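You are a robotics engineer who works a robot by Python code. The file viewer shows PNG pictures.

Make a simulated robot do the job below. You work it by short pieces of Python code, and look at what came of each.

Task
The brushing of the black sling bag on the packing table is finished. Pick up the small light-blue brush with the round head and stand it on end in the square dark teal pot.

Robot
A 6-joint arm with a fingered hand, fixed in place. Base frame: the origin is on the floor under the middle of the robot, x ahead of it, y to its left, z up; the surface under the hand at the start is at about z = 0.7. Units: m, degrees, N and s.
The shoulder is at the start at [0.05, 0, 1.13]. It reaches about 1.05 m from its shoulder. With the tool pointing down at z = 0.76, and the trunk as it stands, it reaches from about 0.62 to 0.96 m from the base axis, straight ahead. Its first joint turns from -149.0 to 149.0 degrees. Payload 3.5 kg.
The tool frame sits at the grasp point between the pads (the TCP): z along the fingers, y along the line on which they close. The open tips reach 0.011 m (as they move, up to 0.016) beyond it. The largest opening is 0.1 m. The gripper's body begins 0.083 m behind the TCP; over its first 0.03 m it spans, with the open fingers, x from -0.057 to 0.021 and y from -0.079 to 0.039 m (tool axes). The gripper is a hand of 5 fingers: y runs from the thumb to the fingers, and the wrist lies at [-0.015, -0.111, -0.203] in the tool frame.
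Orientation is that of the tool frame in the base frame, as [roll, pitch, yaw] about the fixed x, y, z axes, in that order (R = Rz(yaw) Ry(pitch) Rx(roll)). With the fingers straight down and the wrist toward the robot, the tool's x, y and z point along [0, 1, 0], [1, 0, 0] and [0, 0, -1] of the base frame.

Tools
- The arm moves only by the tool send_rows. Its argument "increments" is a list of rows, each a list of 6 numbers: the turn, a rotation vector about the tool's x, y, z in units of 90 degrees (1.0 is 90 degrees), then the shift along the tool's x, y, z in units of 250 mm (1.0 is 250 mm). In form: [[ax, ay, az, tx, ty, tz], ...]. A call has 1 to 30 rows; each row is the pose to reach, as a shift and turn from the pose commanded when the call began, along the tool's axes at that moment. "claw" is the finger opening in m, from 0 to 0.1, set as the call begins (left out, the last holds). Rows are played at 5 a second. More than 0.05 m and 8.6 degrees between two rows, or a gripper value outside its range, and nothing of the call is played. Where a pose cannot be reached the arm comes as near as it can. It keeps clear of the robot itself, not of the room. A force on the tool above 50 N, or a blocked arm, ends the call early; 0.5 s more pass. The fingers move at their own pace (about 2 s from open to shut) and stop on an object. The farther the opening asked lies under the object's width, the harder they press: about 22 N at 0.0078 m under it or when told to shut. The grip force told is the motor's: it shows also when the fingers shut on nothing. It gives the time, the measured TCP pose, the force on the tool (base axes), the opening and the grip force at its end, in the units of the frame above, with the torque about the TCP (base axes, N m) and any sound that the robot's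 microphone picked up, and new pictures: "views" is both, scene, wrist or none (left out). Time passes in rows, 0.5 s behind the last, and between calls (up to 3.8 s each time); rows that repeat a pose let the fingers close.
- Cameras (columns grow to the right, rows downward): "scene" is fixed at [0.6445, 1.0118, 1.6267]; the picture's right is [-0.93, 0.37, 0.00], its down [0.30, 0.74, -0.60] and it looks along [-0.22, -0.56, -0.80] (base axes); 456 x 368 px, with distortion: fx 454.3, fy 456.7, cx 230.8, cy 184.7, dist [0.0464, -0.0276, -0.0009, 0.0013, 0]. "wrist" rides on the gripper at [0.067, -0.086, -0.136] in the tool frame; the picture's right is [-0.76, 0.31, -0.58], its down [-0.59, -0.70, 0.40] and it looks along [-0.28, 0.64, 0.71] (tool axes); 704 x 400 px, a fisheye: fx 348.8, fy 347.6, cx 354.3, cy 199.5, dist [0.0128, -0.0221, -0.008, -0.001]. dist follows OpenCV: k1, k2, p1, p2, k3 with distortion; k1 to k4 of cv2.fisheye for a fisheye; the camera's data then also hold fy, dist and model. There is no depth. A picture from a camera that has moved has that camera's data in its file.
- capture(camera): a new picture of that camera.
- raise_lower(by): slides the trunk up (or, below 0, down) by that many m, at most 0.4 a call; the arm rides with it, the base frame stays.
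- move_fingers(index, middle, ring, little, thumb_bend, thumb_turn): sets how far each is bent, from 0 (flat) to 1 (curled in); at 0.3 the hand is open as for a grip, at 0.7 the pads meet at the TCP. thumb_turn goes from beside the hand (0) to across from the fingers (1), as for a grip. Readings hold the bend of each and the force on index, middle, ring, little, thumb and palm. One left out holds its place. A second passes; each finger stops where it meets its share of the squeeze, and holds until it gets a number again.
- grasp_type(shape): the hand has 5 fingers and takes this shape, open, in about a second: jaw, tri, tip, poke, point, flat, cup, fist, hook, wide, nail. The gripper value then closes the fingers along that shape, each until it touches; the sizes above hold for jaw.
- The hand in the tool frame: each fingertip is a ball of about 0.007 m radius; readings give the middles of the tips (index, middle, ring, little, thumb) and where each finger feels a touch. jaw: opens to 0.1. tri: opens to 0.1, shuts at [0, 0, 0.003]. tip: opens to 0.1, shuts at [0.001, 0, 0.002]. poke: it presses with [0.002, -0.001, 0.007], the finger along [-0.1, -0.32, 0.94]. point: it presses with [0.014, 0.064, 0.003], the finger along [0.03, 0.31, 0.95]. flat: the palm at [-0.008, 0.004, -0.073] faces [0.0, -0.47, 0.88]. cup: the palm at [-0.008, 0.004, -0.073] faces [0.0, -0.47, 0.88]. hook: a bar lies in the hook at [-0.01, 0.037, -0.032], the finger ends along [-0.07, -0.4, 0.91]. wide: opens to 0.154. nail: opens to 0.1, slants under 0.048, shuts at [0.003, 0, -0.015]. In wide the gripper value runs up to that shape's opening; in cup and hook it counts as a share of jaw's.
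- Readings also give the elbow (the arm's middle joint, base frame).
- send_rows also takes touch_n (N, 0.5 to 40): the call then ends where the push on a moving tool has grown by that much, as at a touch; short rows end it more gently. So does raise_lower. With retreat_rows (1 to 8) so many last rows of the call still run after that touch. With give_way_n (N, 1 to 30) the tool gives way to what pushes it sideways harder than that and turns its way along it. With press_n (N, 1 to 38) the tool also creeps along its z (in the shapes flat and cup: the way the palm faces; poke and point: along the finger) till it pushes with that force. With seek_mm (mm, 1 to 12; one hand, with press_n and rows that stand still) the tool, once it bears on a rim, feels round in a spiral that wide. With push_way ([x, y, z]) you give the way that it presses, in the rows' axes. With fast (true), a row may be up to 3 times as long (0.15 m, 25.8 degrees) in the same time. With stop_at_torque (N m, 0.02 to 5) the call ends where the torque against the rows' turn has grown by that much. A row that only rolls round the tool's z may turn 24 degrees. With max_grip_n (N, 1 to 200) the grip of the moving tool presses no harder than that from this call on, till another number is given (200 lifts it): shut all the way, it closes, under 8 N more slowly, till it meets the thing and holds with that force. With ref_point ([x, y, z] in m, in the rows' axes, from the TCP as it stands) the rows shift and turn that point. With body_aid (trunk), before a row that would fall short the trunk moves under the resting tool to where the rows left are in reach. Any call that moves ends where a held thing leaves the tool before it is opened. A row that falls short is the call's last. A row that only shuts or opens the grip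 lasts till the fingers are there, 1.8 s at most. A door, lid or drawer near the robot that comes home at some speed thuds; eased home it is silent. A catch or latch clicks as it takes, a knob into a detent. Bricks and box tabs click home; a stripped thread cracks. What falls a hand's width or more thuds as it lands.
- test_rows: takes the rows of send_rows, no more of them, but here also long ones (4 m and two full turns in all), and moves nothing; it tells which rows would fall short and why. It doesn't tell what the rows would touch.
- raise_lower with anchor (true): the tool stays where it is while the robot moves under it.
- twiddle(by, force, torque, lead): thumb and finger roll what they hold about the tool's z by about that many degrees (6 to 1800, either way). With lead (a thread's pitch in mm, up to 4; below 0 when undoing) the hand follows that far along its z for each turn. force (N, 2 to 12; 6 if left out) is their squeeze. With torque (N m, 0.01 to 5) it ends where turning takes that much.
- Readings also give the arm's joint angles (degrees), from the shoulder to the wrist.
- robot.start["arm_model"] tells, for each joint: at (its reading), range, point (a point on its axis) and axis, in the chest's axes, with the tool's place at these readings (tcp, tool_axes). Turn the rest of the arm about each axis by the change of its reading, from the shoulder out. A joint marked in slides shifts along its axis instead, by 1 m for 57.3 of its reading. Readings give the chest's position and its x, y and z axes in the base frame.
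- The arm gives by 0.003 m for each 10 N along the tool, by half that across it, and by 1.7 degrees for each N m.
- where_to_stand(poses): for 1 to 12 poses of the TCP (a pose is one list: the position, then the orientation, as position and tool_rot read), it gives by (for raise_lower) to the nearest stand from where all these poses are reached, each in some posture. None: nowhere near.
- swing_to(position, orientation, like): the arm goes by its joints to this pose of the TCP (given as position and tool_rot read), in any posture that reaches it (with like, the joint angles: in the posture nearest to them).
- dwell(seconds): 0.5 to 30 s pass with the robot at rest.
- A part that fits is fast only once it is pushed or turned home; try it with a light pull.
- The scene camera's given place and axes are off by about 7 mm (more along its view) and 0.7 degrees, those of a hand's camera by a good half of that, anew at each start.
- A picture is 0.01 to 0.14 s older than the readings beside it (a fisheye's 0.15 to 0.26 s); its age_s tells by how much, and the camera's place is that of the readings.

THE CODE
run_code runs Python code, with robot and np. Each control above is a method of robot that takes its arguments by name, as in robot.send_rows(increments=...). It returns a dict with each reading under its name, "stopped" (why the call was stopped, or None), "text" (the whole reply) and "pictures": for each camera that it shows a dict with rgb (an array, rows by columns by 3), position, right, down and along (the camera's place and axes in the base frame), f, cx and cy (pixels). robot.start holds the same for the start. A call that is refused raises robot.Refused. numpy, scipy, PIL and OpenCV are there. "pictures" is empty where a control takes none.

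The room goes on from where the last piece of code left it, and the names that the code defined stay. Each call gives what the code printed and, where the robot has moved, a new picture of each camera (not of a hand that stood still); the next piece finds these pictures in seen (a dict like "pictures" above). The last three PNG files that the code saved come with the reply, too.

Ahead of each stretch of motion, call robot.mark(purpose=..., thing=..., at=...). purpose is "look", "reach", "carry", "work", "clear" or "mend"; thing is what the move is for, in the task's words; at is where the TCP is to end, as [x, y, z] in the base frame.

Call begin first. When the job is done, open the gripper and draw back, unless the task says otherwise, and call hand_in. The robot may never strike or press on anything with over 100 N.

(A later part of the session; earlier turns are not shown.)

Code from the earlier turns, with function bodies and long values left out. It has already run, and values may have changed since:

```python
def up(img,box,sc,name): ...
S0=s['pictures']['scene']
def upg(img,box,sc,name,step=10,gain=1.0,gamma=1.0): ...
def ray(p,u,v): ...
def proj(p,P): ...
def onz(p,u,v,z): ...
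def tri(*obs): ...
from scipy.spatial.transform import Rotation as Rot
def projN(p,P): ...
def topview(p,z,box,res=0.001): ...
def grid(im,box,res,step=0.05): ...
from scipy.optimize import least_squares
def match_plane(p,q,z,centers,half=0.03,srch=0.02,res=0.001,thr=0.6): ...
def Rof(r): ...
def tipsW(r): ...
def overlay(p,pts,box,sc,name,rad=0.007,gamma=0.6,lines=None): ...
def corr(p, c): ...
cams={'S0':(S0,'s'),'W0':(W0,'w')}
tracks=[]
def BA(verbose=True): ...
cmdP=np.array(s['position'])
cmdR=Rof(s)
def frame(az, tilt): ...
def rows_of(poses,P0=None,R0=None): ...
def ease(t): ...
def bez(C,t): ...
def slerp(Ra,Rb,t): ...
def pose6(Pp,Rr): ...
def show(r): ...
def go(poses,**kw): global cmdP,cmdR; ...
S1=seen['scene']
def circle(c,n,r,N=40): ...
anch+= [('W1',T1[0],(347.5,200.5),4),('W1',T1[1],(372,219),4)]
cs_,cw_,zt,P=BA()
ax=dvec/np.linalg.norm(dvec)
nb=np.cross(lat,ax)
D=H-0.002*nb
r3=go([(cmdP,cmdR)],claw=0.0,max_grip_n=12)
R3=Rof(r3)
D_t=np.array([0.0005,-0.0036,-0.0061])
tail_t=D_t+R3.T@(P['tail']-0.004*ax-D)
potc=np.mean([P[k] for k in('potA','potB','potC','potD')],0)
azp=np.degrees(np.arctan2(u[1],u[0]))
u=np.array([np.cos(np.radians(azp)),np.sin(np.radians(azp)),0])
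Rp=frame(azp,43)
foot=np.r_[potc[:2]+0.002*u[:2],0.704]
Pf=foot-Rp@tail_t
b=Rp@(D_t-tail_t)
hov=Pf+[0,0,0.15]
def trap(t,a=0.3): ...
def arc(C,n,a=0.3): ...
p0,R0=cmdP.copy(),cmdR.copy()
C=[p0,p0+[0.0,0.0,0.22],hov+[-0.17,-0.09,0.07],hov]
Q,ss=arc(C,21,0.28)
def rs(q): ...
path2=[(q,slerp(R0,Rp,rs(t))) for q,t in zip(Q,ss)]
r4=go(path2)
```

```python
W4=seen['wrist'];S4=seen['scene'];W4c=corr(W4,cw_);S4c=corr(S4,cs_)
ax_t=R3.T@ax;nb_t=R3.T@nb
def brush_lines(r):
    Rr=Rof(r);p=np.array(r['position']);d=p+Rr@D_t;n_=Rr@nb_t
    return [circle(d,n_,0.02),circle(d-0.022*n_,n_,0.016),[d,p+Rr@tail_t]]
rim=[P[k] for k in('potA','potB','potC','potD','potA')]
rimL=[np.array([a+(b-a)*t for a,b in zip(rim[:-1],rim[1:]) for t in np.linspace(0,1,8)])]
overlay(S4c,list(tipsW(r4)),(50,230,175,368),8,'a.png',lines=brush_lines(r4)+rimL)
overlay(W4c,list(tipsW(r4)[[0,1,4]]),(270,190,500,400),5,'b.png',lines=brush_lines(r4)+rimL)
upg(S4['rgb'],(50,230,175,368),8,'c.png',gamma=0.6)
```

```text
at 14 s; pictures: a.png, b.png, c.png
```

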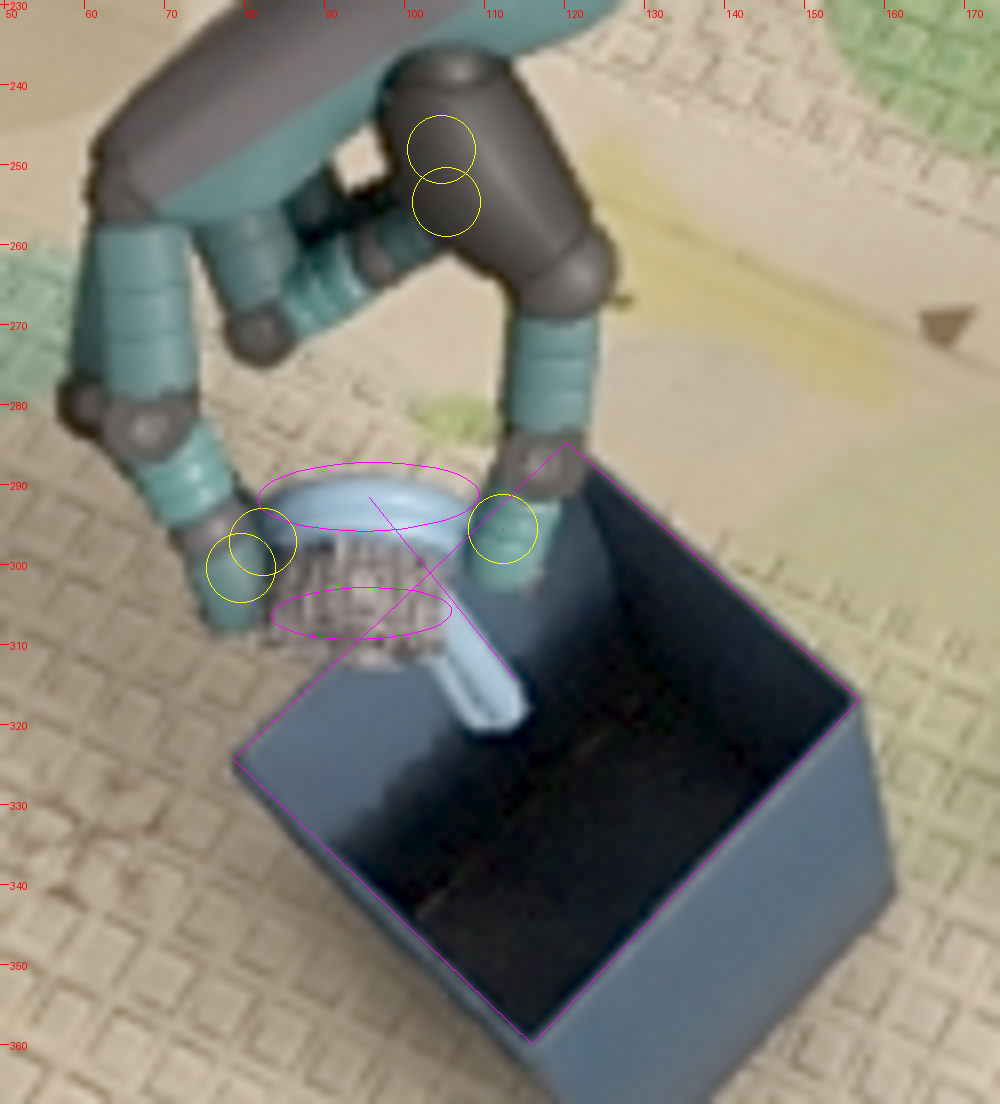

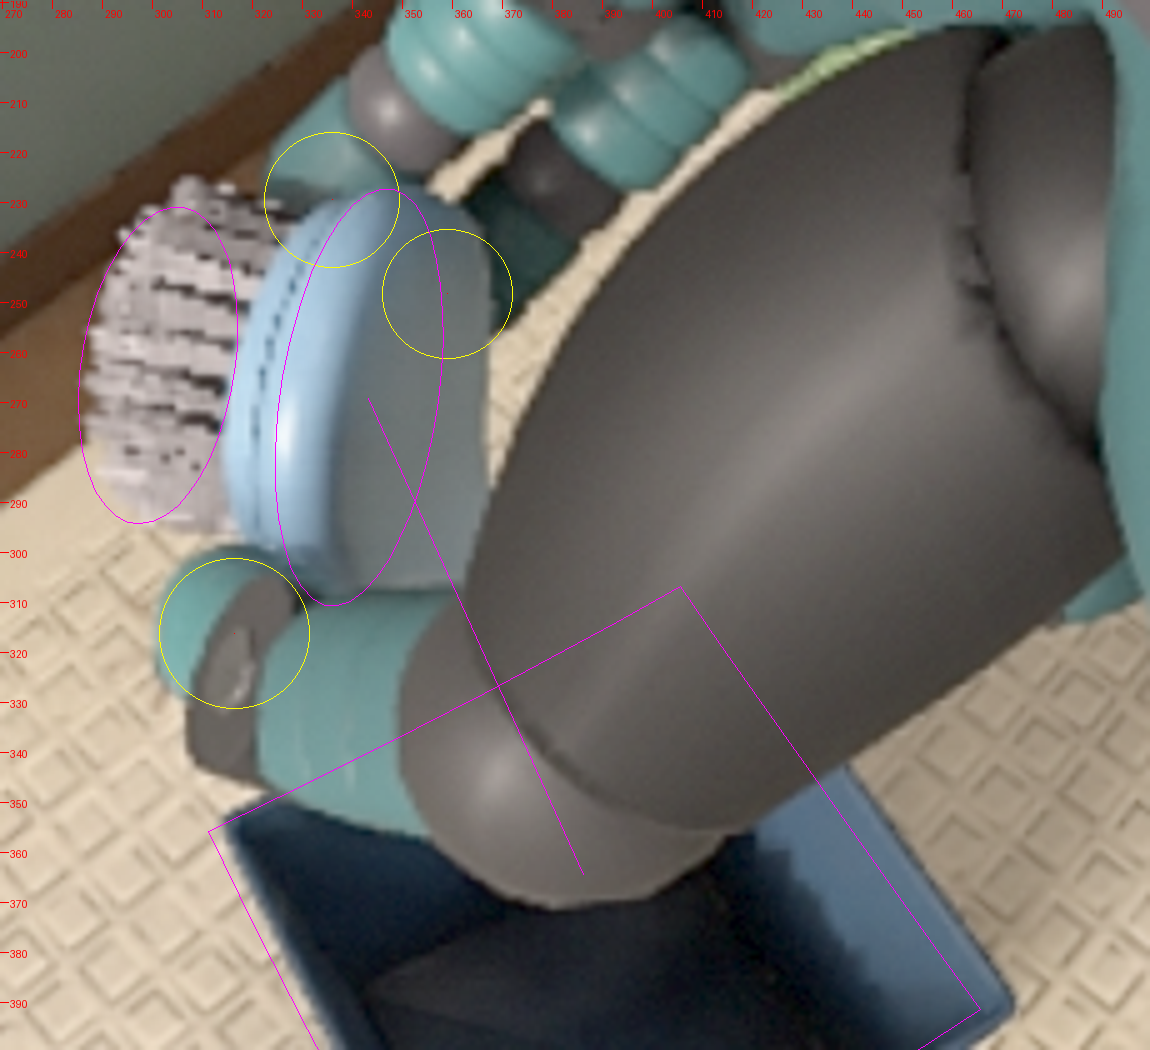

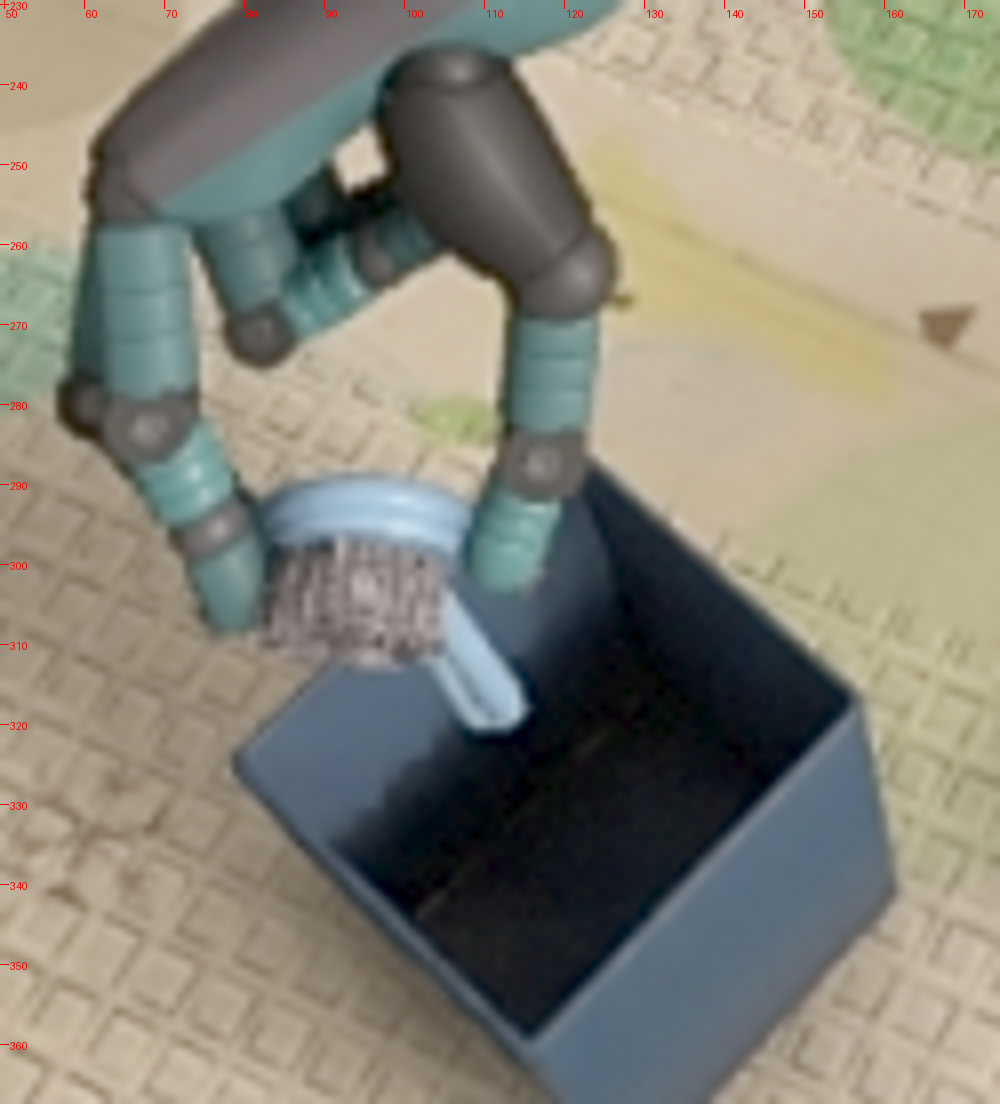

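```python
cams['W4']=(W4,'w');cams['S4']=(S4,'s')
for t in tracks:
    if t[0]=='potC': t[2].append(('W4',313.8,353.5,1.0))
    if t[0]=='potA': t[2].append(('W4',473,391,1.0))
tracks.append(('leaf2','table',[('S0',107.5,282,0.7),('W0',337.5,115.5,0.7),('W4',513.5,378,1.5)]))
T4=tipsW(r4)
anch+=[('S4',T4[4],(111.8,298.3),1.0),('S4',T4[0],(78.2,303.5),1.0)]
cs_,cw_,zt,P=BA()
S4c=corr(S4,cs_);W4c=corr(W4,cw_)
potc=np.mean([P[k] for k in('potA','potB','potC','potD')],0);print(potc)
rim=[P[k] for k in('potA','potB','potC','potD','potA')]
rimL=[np.array([a+(b-a)*t for a,b in zip(rim[:-1],rim[1:]) for t in np.linspace(0,1,8)])]
overlay(S4c,list(tipsW(r4)),(50,230,175,368),8,'a.png',lines=brush_lines(r4)+rimL)
R4=Rof(r4);p4=np.array(r4['position'])
tp=p4+R4@tail_t;print('tail pred',tp,'seen',onz(S4c,111.5,318.5,tp[2]+0.002))
# inner floor corner of the pot under corner A
o,d=ray(corr(S0,cs_),131.5,314);
for z in(0.70,0.705,0.71,0.715):print(z,o+d*(z-o[2])/d[2]-potc)
print(P['potA']-potc,P['potB']-potc,P['potBbot']-potc)
```

```text
cost 13.093407386292231 90
scene [ 0.003  -0.0071 -0.0027] [ 0.6664 -0.439  -0.084 ]
wrist [0.0028 0.0016 0.0037] [0.2906 0.7232 0.4584]
table 0.7005812953635662 0.0014501613568900483
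head [0.2924 0.4336 0.7287] [0.0013 0.002  0.0021]
tail [0.2545 0.3097 0.7007] [0.0018 0.0028 0.0035]
potA [0.6996 0.5703 0.8273] [0.0013 0.0015 0.0026]
potB [0.6521 0.6579 0.8264] [0.0016 0.0016 0.0023]
potC [0.7388 0.7058 0.8268] [0.0015 0.0012 0.0025]
potD [0.7874 0.6185 0.8258] [0.0018 0.0017 0.0026]
potBbot [0.6589 0.6568 0.7047] [0.0018 0.0018 0.0029]
S0 [-0.1172  0.0051]
S0 [0.2356 0.1164]
S0 [ 0.9539 -0.294 ]
W0 [-0.6038 -3.118 ]
W0 [-0.6157 -1.9026]
W0 [-0.7252 -0.7538]
W0 [ 2.3524 -4.8463]
W1 [ 1.802  -2.0269]
W1 [ 1.8291 -0.6373]
S4 [ 0.4329 -0.0485]
S4 [ 1.1473 -0.1606]
[0.7195 0.6381 0.8266]
tail pred [0.7217 0.6418 0.8542] seen [0.7265 0.644  0.8562]
0.7 [-0.0171 -0.0615 -0.1266]
0.705 [-0.0174 -0.0591 -0.1216]
0.71 [-0.0177 -0.0568 -0.1166]
0.715 [-0.0181 -0.0545 -0.1116]
[-0.0198 -0.0678  0.0008] [-0.0674  0.0198 -0.0002] [-0.0606  0.0186 -0.1219]
at 14 s; pictures: a.png
```

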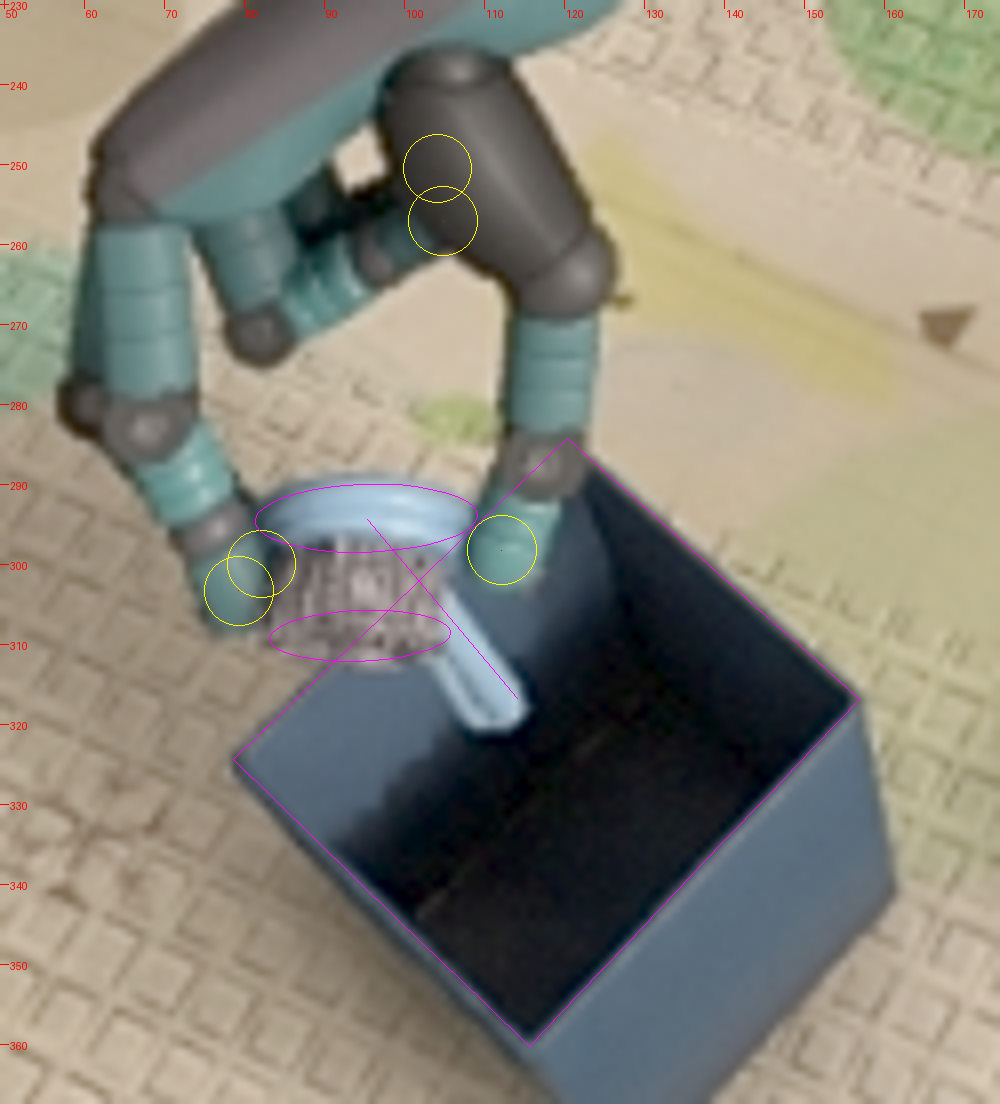

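```python
u=P['potC']-P['potA'];u[2]=0;u/=np.linalg.norm(u)
Pf=np.r_[(potc+0.0228*u+0.002*Rp[:,1])[:2],0.835]
print(Pf)
robot.mark(purpose='carry',thing='small light-blue brush',at=[float(v) for v in Pf])
p0=cmdP.copy();near=Pf+[0,0,0.009];n=8
r5=go([(bez([p0,near+[0,0,0.07],near],ease(i/n)),Rp) for i in range(1,n+1)])
if not r5['stopped']:
    p0=cmdP.copy()
    r6=go([(p0-[0,0,0.0016*i],Rp) for i in range(1,10)],touch_n=1.8)
```

```text
[0.7277 0.6595 0.835 ]
rows 8 max step 0.027 0.0
clock: 15.6
position: [0.7285, 0.6579, 0.8444]
tool_rot: [179.6, -42.8, 74.7]
force: [0.2, -0.2, -0.6]
ft_torque: [0.0, -0.01, -0.02]
gripper_width: 0.0322
grip_force: 12.2
shape: tri
bend: [0.62, 0.6, 1.0, 1.0, 0.55, 1.0]
finger forces: [5.7, 4.8, 0.0, 0.0, 10.6, 0.0]
fingertips: [[0.0087, 0.019, 0.0021], [-0.0087, 0.0194, 0.0043], [-0.0222, -0.0186, -0.0554], [-0.0316, -0.0166, -0.0632], [0.0002, -0.0276, 0.0027]]
touch: [[0.009, 0.0158, -0.0006], [-0.0072, 0.0154, 0.0019], -, -, [0.0009, -0.0233, 0.0017]]
joint angles: [-45.6, 79.0, 0.0, 16.8, -31.9, -30.2, 96.7]
elbow: [0.5134, 0.4714, 0.9988]
joints allow a turn about the tool's z of: [30.0, -30.0]
trunk travel left (down, up): [-0.625, 0.085]
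chest position: [-0.0004, 0.0015, 1.1292]
chest axes: [[1.0, 0.0, 0.0006], [0.0, 1.0, -0.002], [-0.0006, 0.002, 1.0]]
rows 9 max step 0.0016 0
clock: 17.7
position: [0.7287, 0.6577, 0.8346]
tool_rot: [179.8, -42.8, 74.6]
force: [0.0, -0.6, -0.7]
ft_torque: [0.0, 0.01, 0.03]
gripper_width: 0.0326
grip_force: 12.1
shape: tri
bend: [0.62, 0.6, 1.0, 1.0, 0.55, 1.0]
finger forces: [6.4, 7.4, 0.0, 0.0, 11.4, 0.0]
fingertips: [[0.0087, 0.019, 0.0021], [-0.0083, 0.0195, 0.0028], [-0.0222, -0.0186, -0.0554], [-0.0316, -0.0166, -0.0632], [-0.001, -0.027, 0.0035]]
touch: [[0.0067, 0.0166, -0.0002], [-0.0057, 0.0156, 0.0018], -, -, [-0.0004, -0.0225, 0.0023]]
joint angles: [-45.6, 78.4, 0.0, 16.9, -32.4, -29.7, 97.2]
elbow: [0.514, 0.4745, 0.9969]
joints allow a turn about the tool's z of: [30.0, -30.0]
trunk travel left (down, up): [-0.625, 0.085]
chest position: [-0.0004, 0.0015, 1.1292]
chest axes: [[1.0, 0.0, 0.0006], [0.0, 1.0, -0.0019], [-0.0006, 0.0019, 1.0]]
stopped in row 8: the force on the tool changed by as much as was asked; the commanded pose now lies on the row's line, as far along as the tool got
at 18 s; pictures: scene, wrist
```

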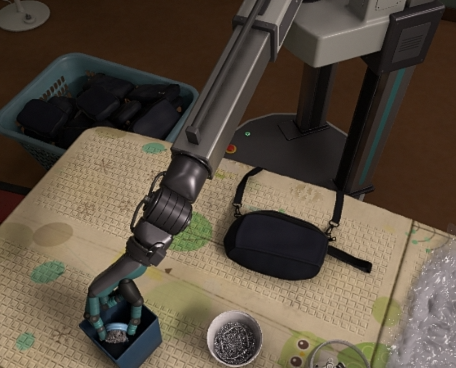

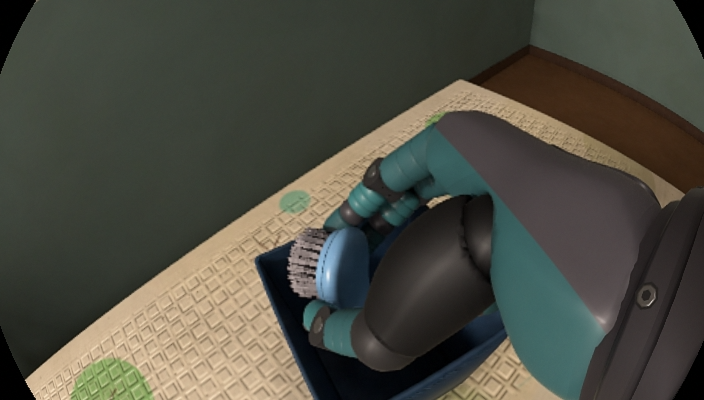

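```python
upg(seen['scene']['rgb'],(60,260,175,368),8,'a.png',gamma=0.6)
away=cmdP-0.11*Rp[:,2]+np.array([0,0,0.08])
robot.mark(purpose='clear',thing='small light-blue brush',at=[float(v) for v in away])
r7=go([(cmdP,cmdR)],claw=0.046)
```

```text
rows 1 max step 0 0
clock: 19.2
position: [0.7286, 0.6573, 0.8342]
tool_rot: [179.6, -42.8, 74.6]
force: [0.5, 0.3, -0.4]
mean force: [0.22, -0.07, 0.0]
ft_torque: [-0.01, -0.02, 0.03]
gripper_width: 0.0462
grip_force: 0.1
shape: tri
bend: [0.52, 0.52, 0.95, 0.97, 0.51, 1.0]
finger forces: [0.0, 0.1, 0.0, 0.1, 0.0, 0.0]
fingertips: [[0.0081, 0.0294, 0.0038], [-0.0071, 0.0284, 0.0045], [-0.0242, -0.0169, -0.0435], [-0.0329, -0.016, -0.05], [0.0002, -0.0318, 0.0028]]
joint angles: [-45.5, 78.4, 0.0, 16.9, -32.4, -29.6, 97.3]
elbow: [0.514, 0.4745, 0.9969]
joints allow a turn about the tool's z of: [30.0, -30.0]
trunk travel left (down, up): [-0.625, 0.085]
chest position: [-0.0004, 0.0015, 1.1292]
chest axes: [[1.0, 0.0, 0.0006], [0.0, 1.0, -0.0019], [-0.0006, 0.0019, 1.0]]
at 19 s; pictures: scene, wrist, a.png
```

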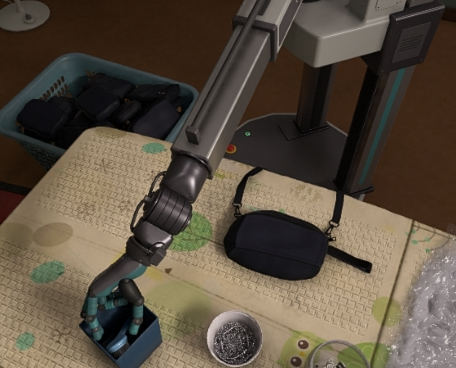

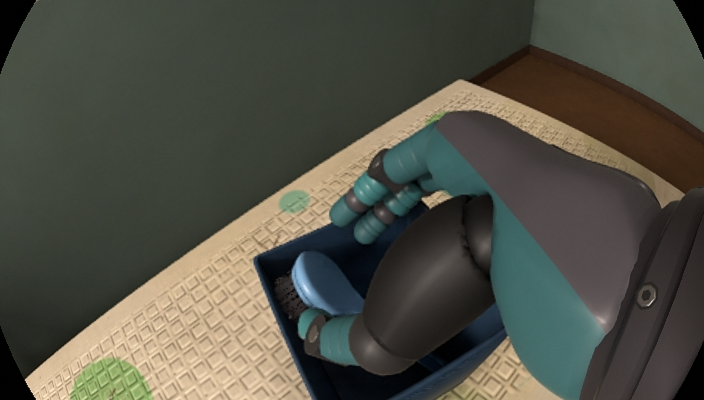

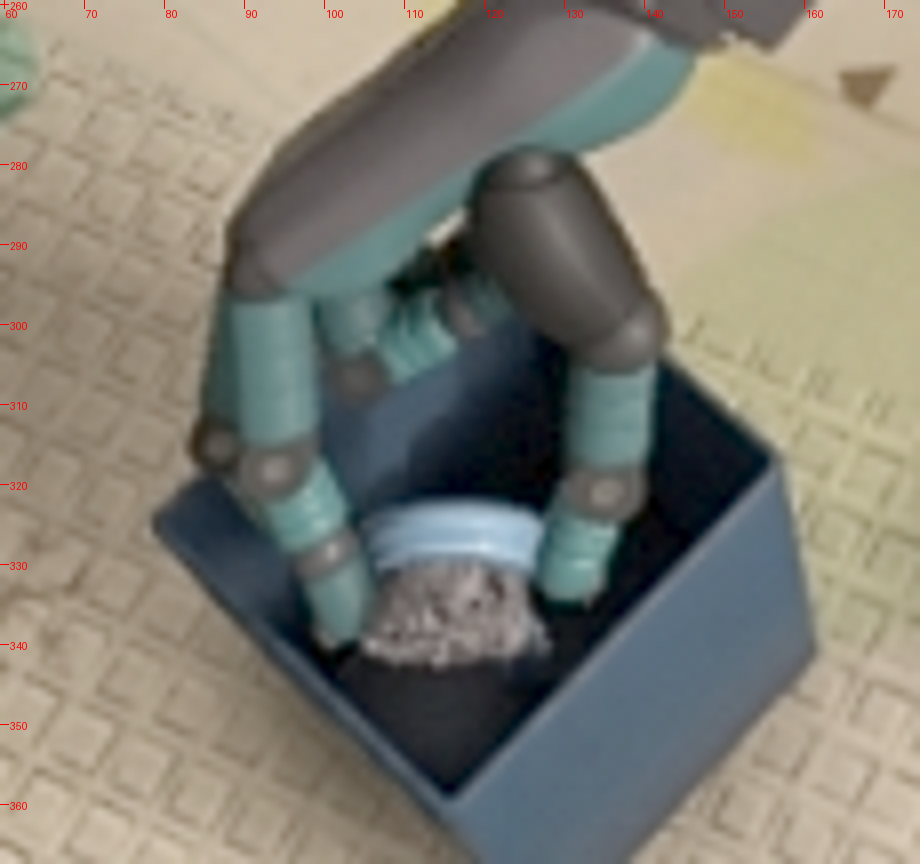

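```python
W7=robot.capture(camera='wrist')['pictures']['wrist'];S7=robot.capture(camera='scene')['pictures']['scene']
W7c=corr(W7,cw_);S7c=corr(S7,cs_)
overlay(S7c,list(tipsW(r7)),(70,275,175,368),10,'a.png',lines=rimL,gamma=0.5)
overlay(W7c,[],(240,190,520,400),5,'b.png',lines=rimL,gamma=0.5)
upg(seen['wrist']['rgb'],(240,190,520,400),5,'c.png',gamma=0.5)
```

```text
at 19 s; pictures: a.png, b.png, c.png
```

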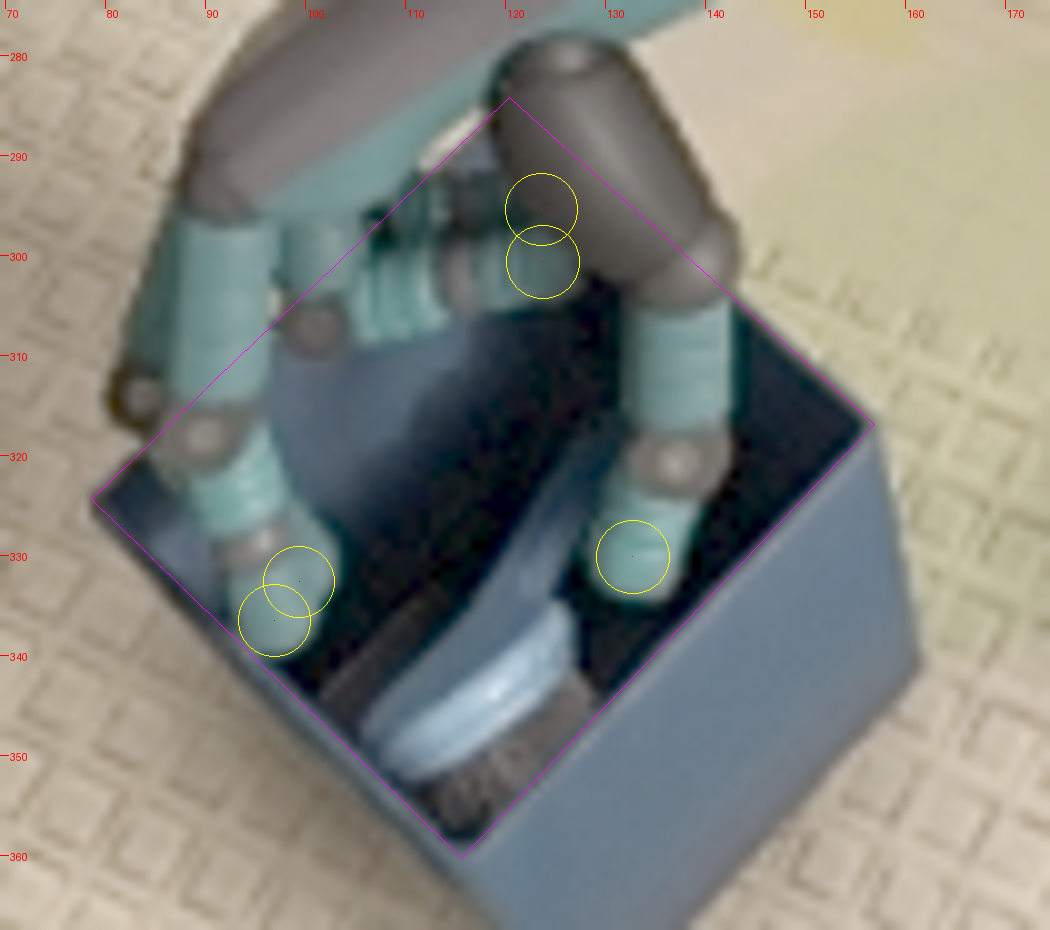

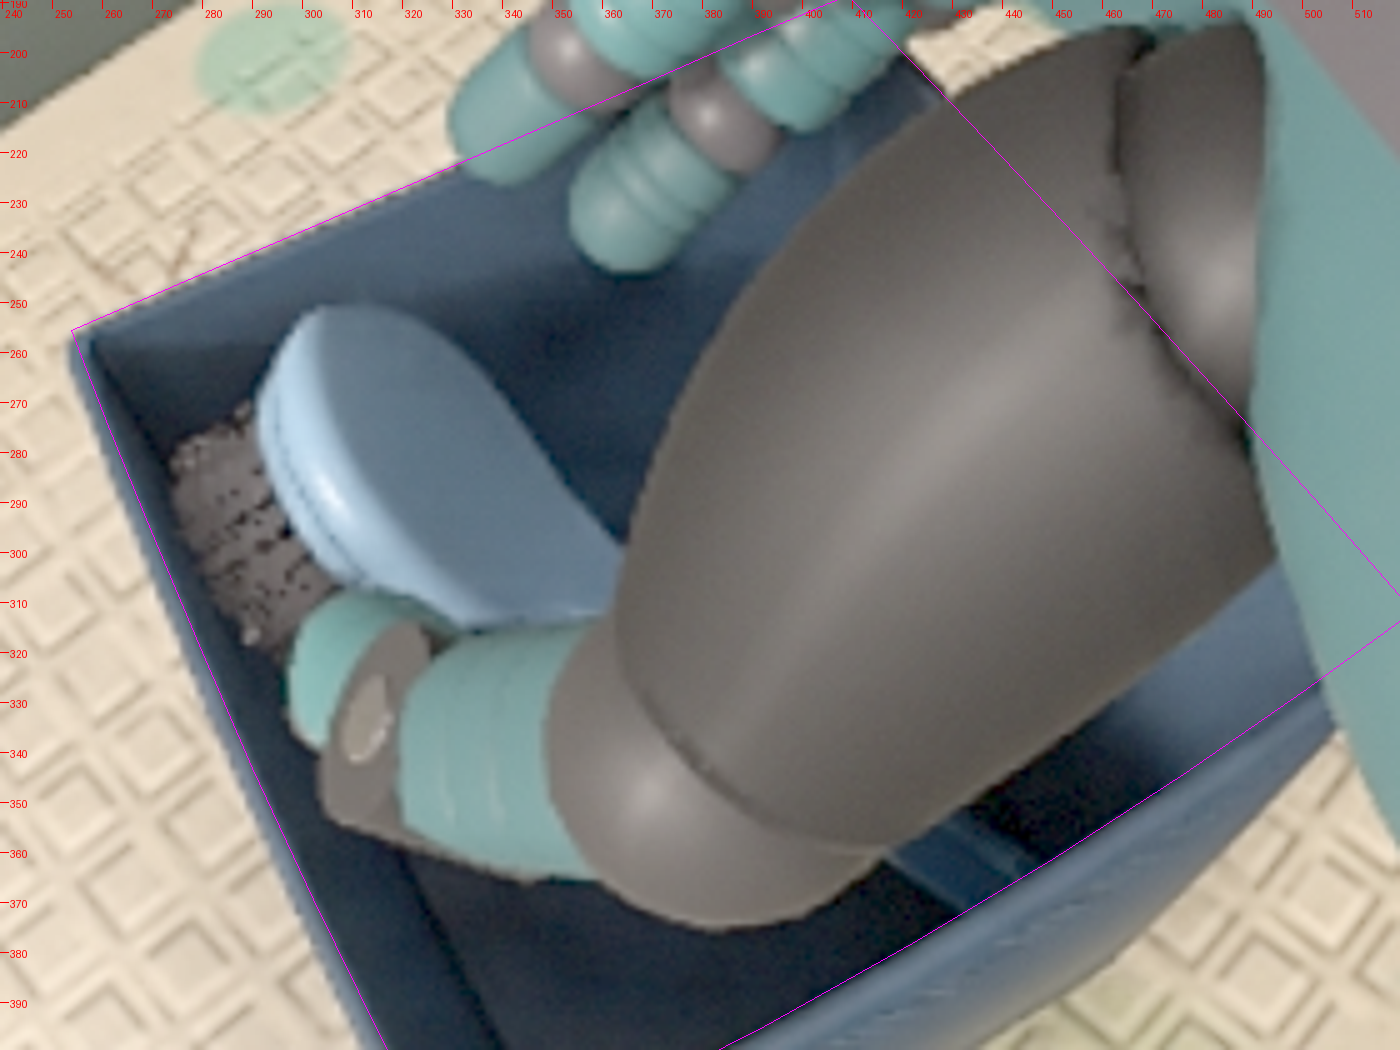

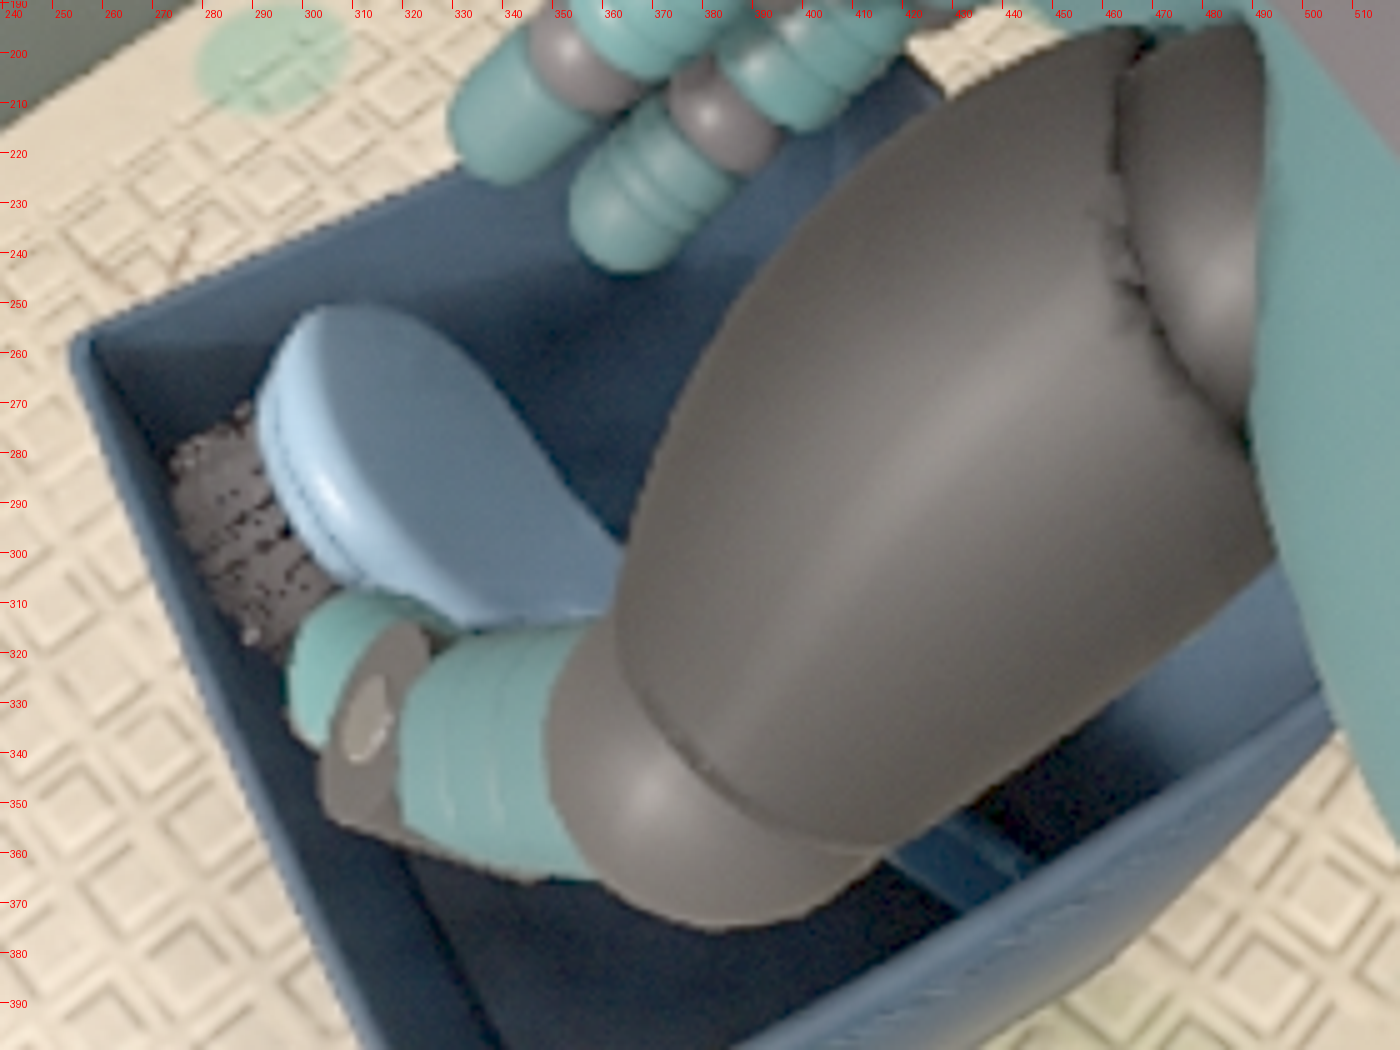

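```python
# outline points of the head's disc in both pictures, and the handle's centre line
ew=[(291,273),(294,260),(301,252),(312,250.5),(323,254),(333,263),(295,290),(303,302),(333,315.5)]
es=[(106,347.5),(109,351.5),(126,336)]
hw=[(427,362),(436,369)];hs=[(124,327.5),(127.5,321)]
def model(x):
    d=x[:3];Rr=Rot.from_rotvec(x[3:6]).as_matrix();return d,Rr
a0=np.array([0.17,0.6,0.78]);a0/=np.linalg.norm(a0);l0=np.cross(a0,[0,0,1]);l0/=np.linalg.norm(l0);n0=np.cross(l0,a0)
B0=np.stack([a0,l0,n0],1)
def dist_poly(uv,q):
    a=uv[:-1];b=uv[1:];t=np.clip(((q-a)*(b-a)).sum(1)/((b-a)**2).sum(1),0,1);return np.linalg.norm(a+t[:,None]*(b-a)-q,axis=1).min()
def res(x):
    d,Rr=model(x);a,l,n_=(Rr@B0).T;r=[]
    c=circle(d,n_,0.02,80);tl=d-0.135*a
    for q in ew: r.append((dist_poly(projN(W7c,c),np.array(q))-1)/2)
    for q in es: r.append(dist_poly(projN(S7c,c),np.array(q))/1.5)
    ln=np.array([d+(tl-d)*t for t in np.linspace(0,1,20)])
    for q in hw: r.append(dist_poly(projN(W7c,ln),np.array(q))/2)
    for q in hs: r.append(dist_poly(projN(S7c,ln),np.array(q))/1)
    r+=list((projN(S7c,d)-[116,343])/1.5)
    r.append((tl[2]-0.707)/0.002);return r
o=min((least_squares(res,np.r_[0.728,0.668,0.81,a0*t],x_scale=[.01]*3+[.1]*3) for t in(-0.6,0,0.6)),key=lambda o:o.cost)
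d,Rr=model(o.x);a,l,n_=(Rr@B0).T;tl=d-0.135*a
print(o.cost,'head',d,'tail',tl,tl-potc,'lean',np.degrees(np.arccos(a[2])),'back normal',n_)
L=[circle(d,n_,0.02),circle(d-0.022*n_,n_,0.016),[d,tl]]
overlay(S7c,[],(70,275,175,368),8,'a.png',lines=rimL+L,gamma=0.5)
overlay(W7c,[],(240,190,520,400),4,'b.png',lines=rimL+L,gamma=0.5)
```

```text
4.810071011651864 head [0.7328 0.6708 0.8081] tail [0.7024 0.5856 0.708 ] [-0.0171 -0.0526 -0.1186] lean 42.10151920510602 back normal [ 0.0782 -0.7708  0.6322]
at 19 s; pictures: a.png, b.png
```

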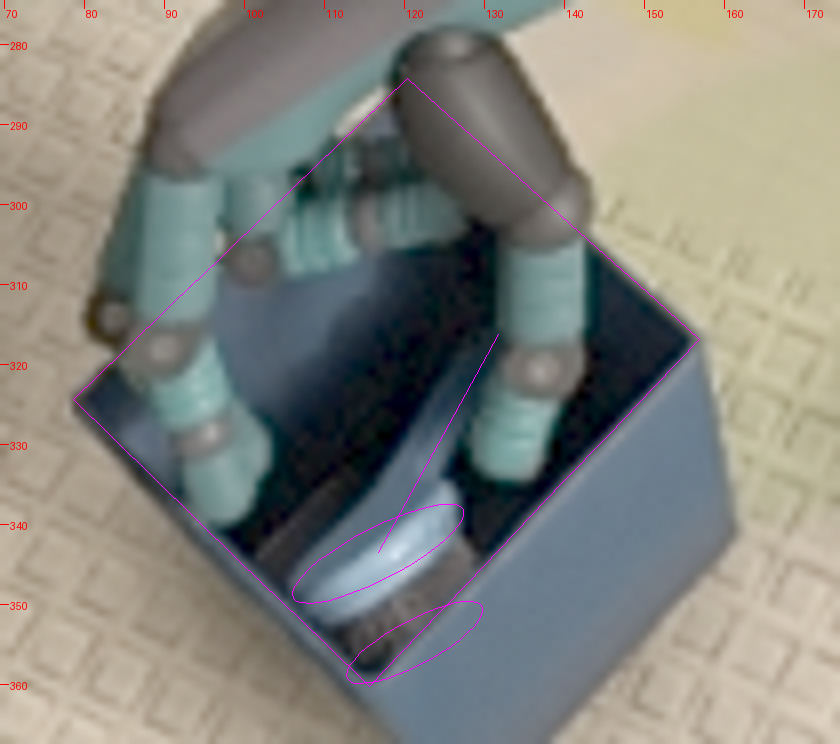

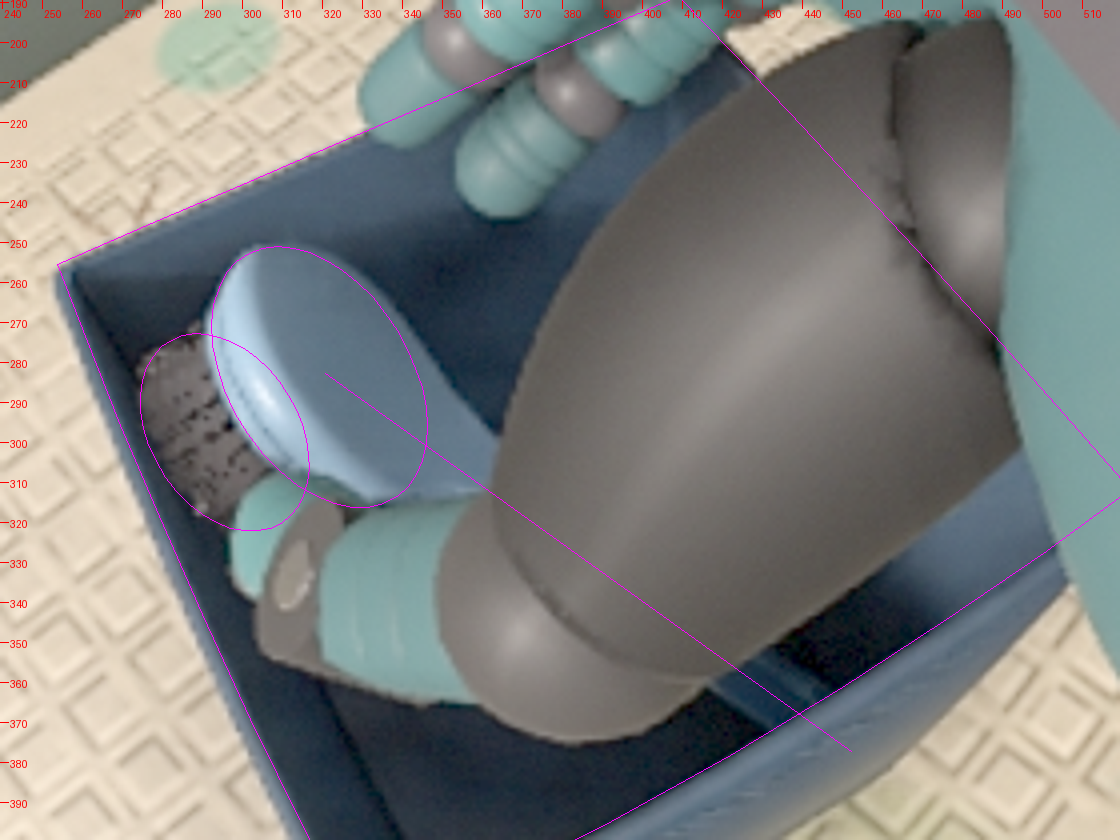

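```python
Bd,Ba,Bl,Bn,Bt=d.copy(),a.copy(),l.copy(),n_.copy(),tl.copy()
upg(W7['rgb'],(280,100,560,400),4,'a.png',gamma=0.6)
upg(S7['rgb'],(70,200,200,350),8,'b.png',gamma=0.5)
upg(S1['rgb'],(245,140,345,220),11,'c.png',gamma=0.5)
```

```text
at 19 s; pictures: a.png, b.png, c.png
```

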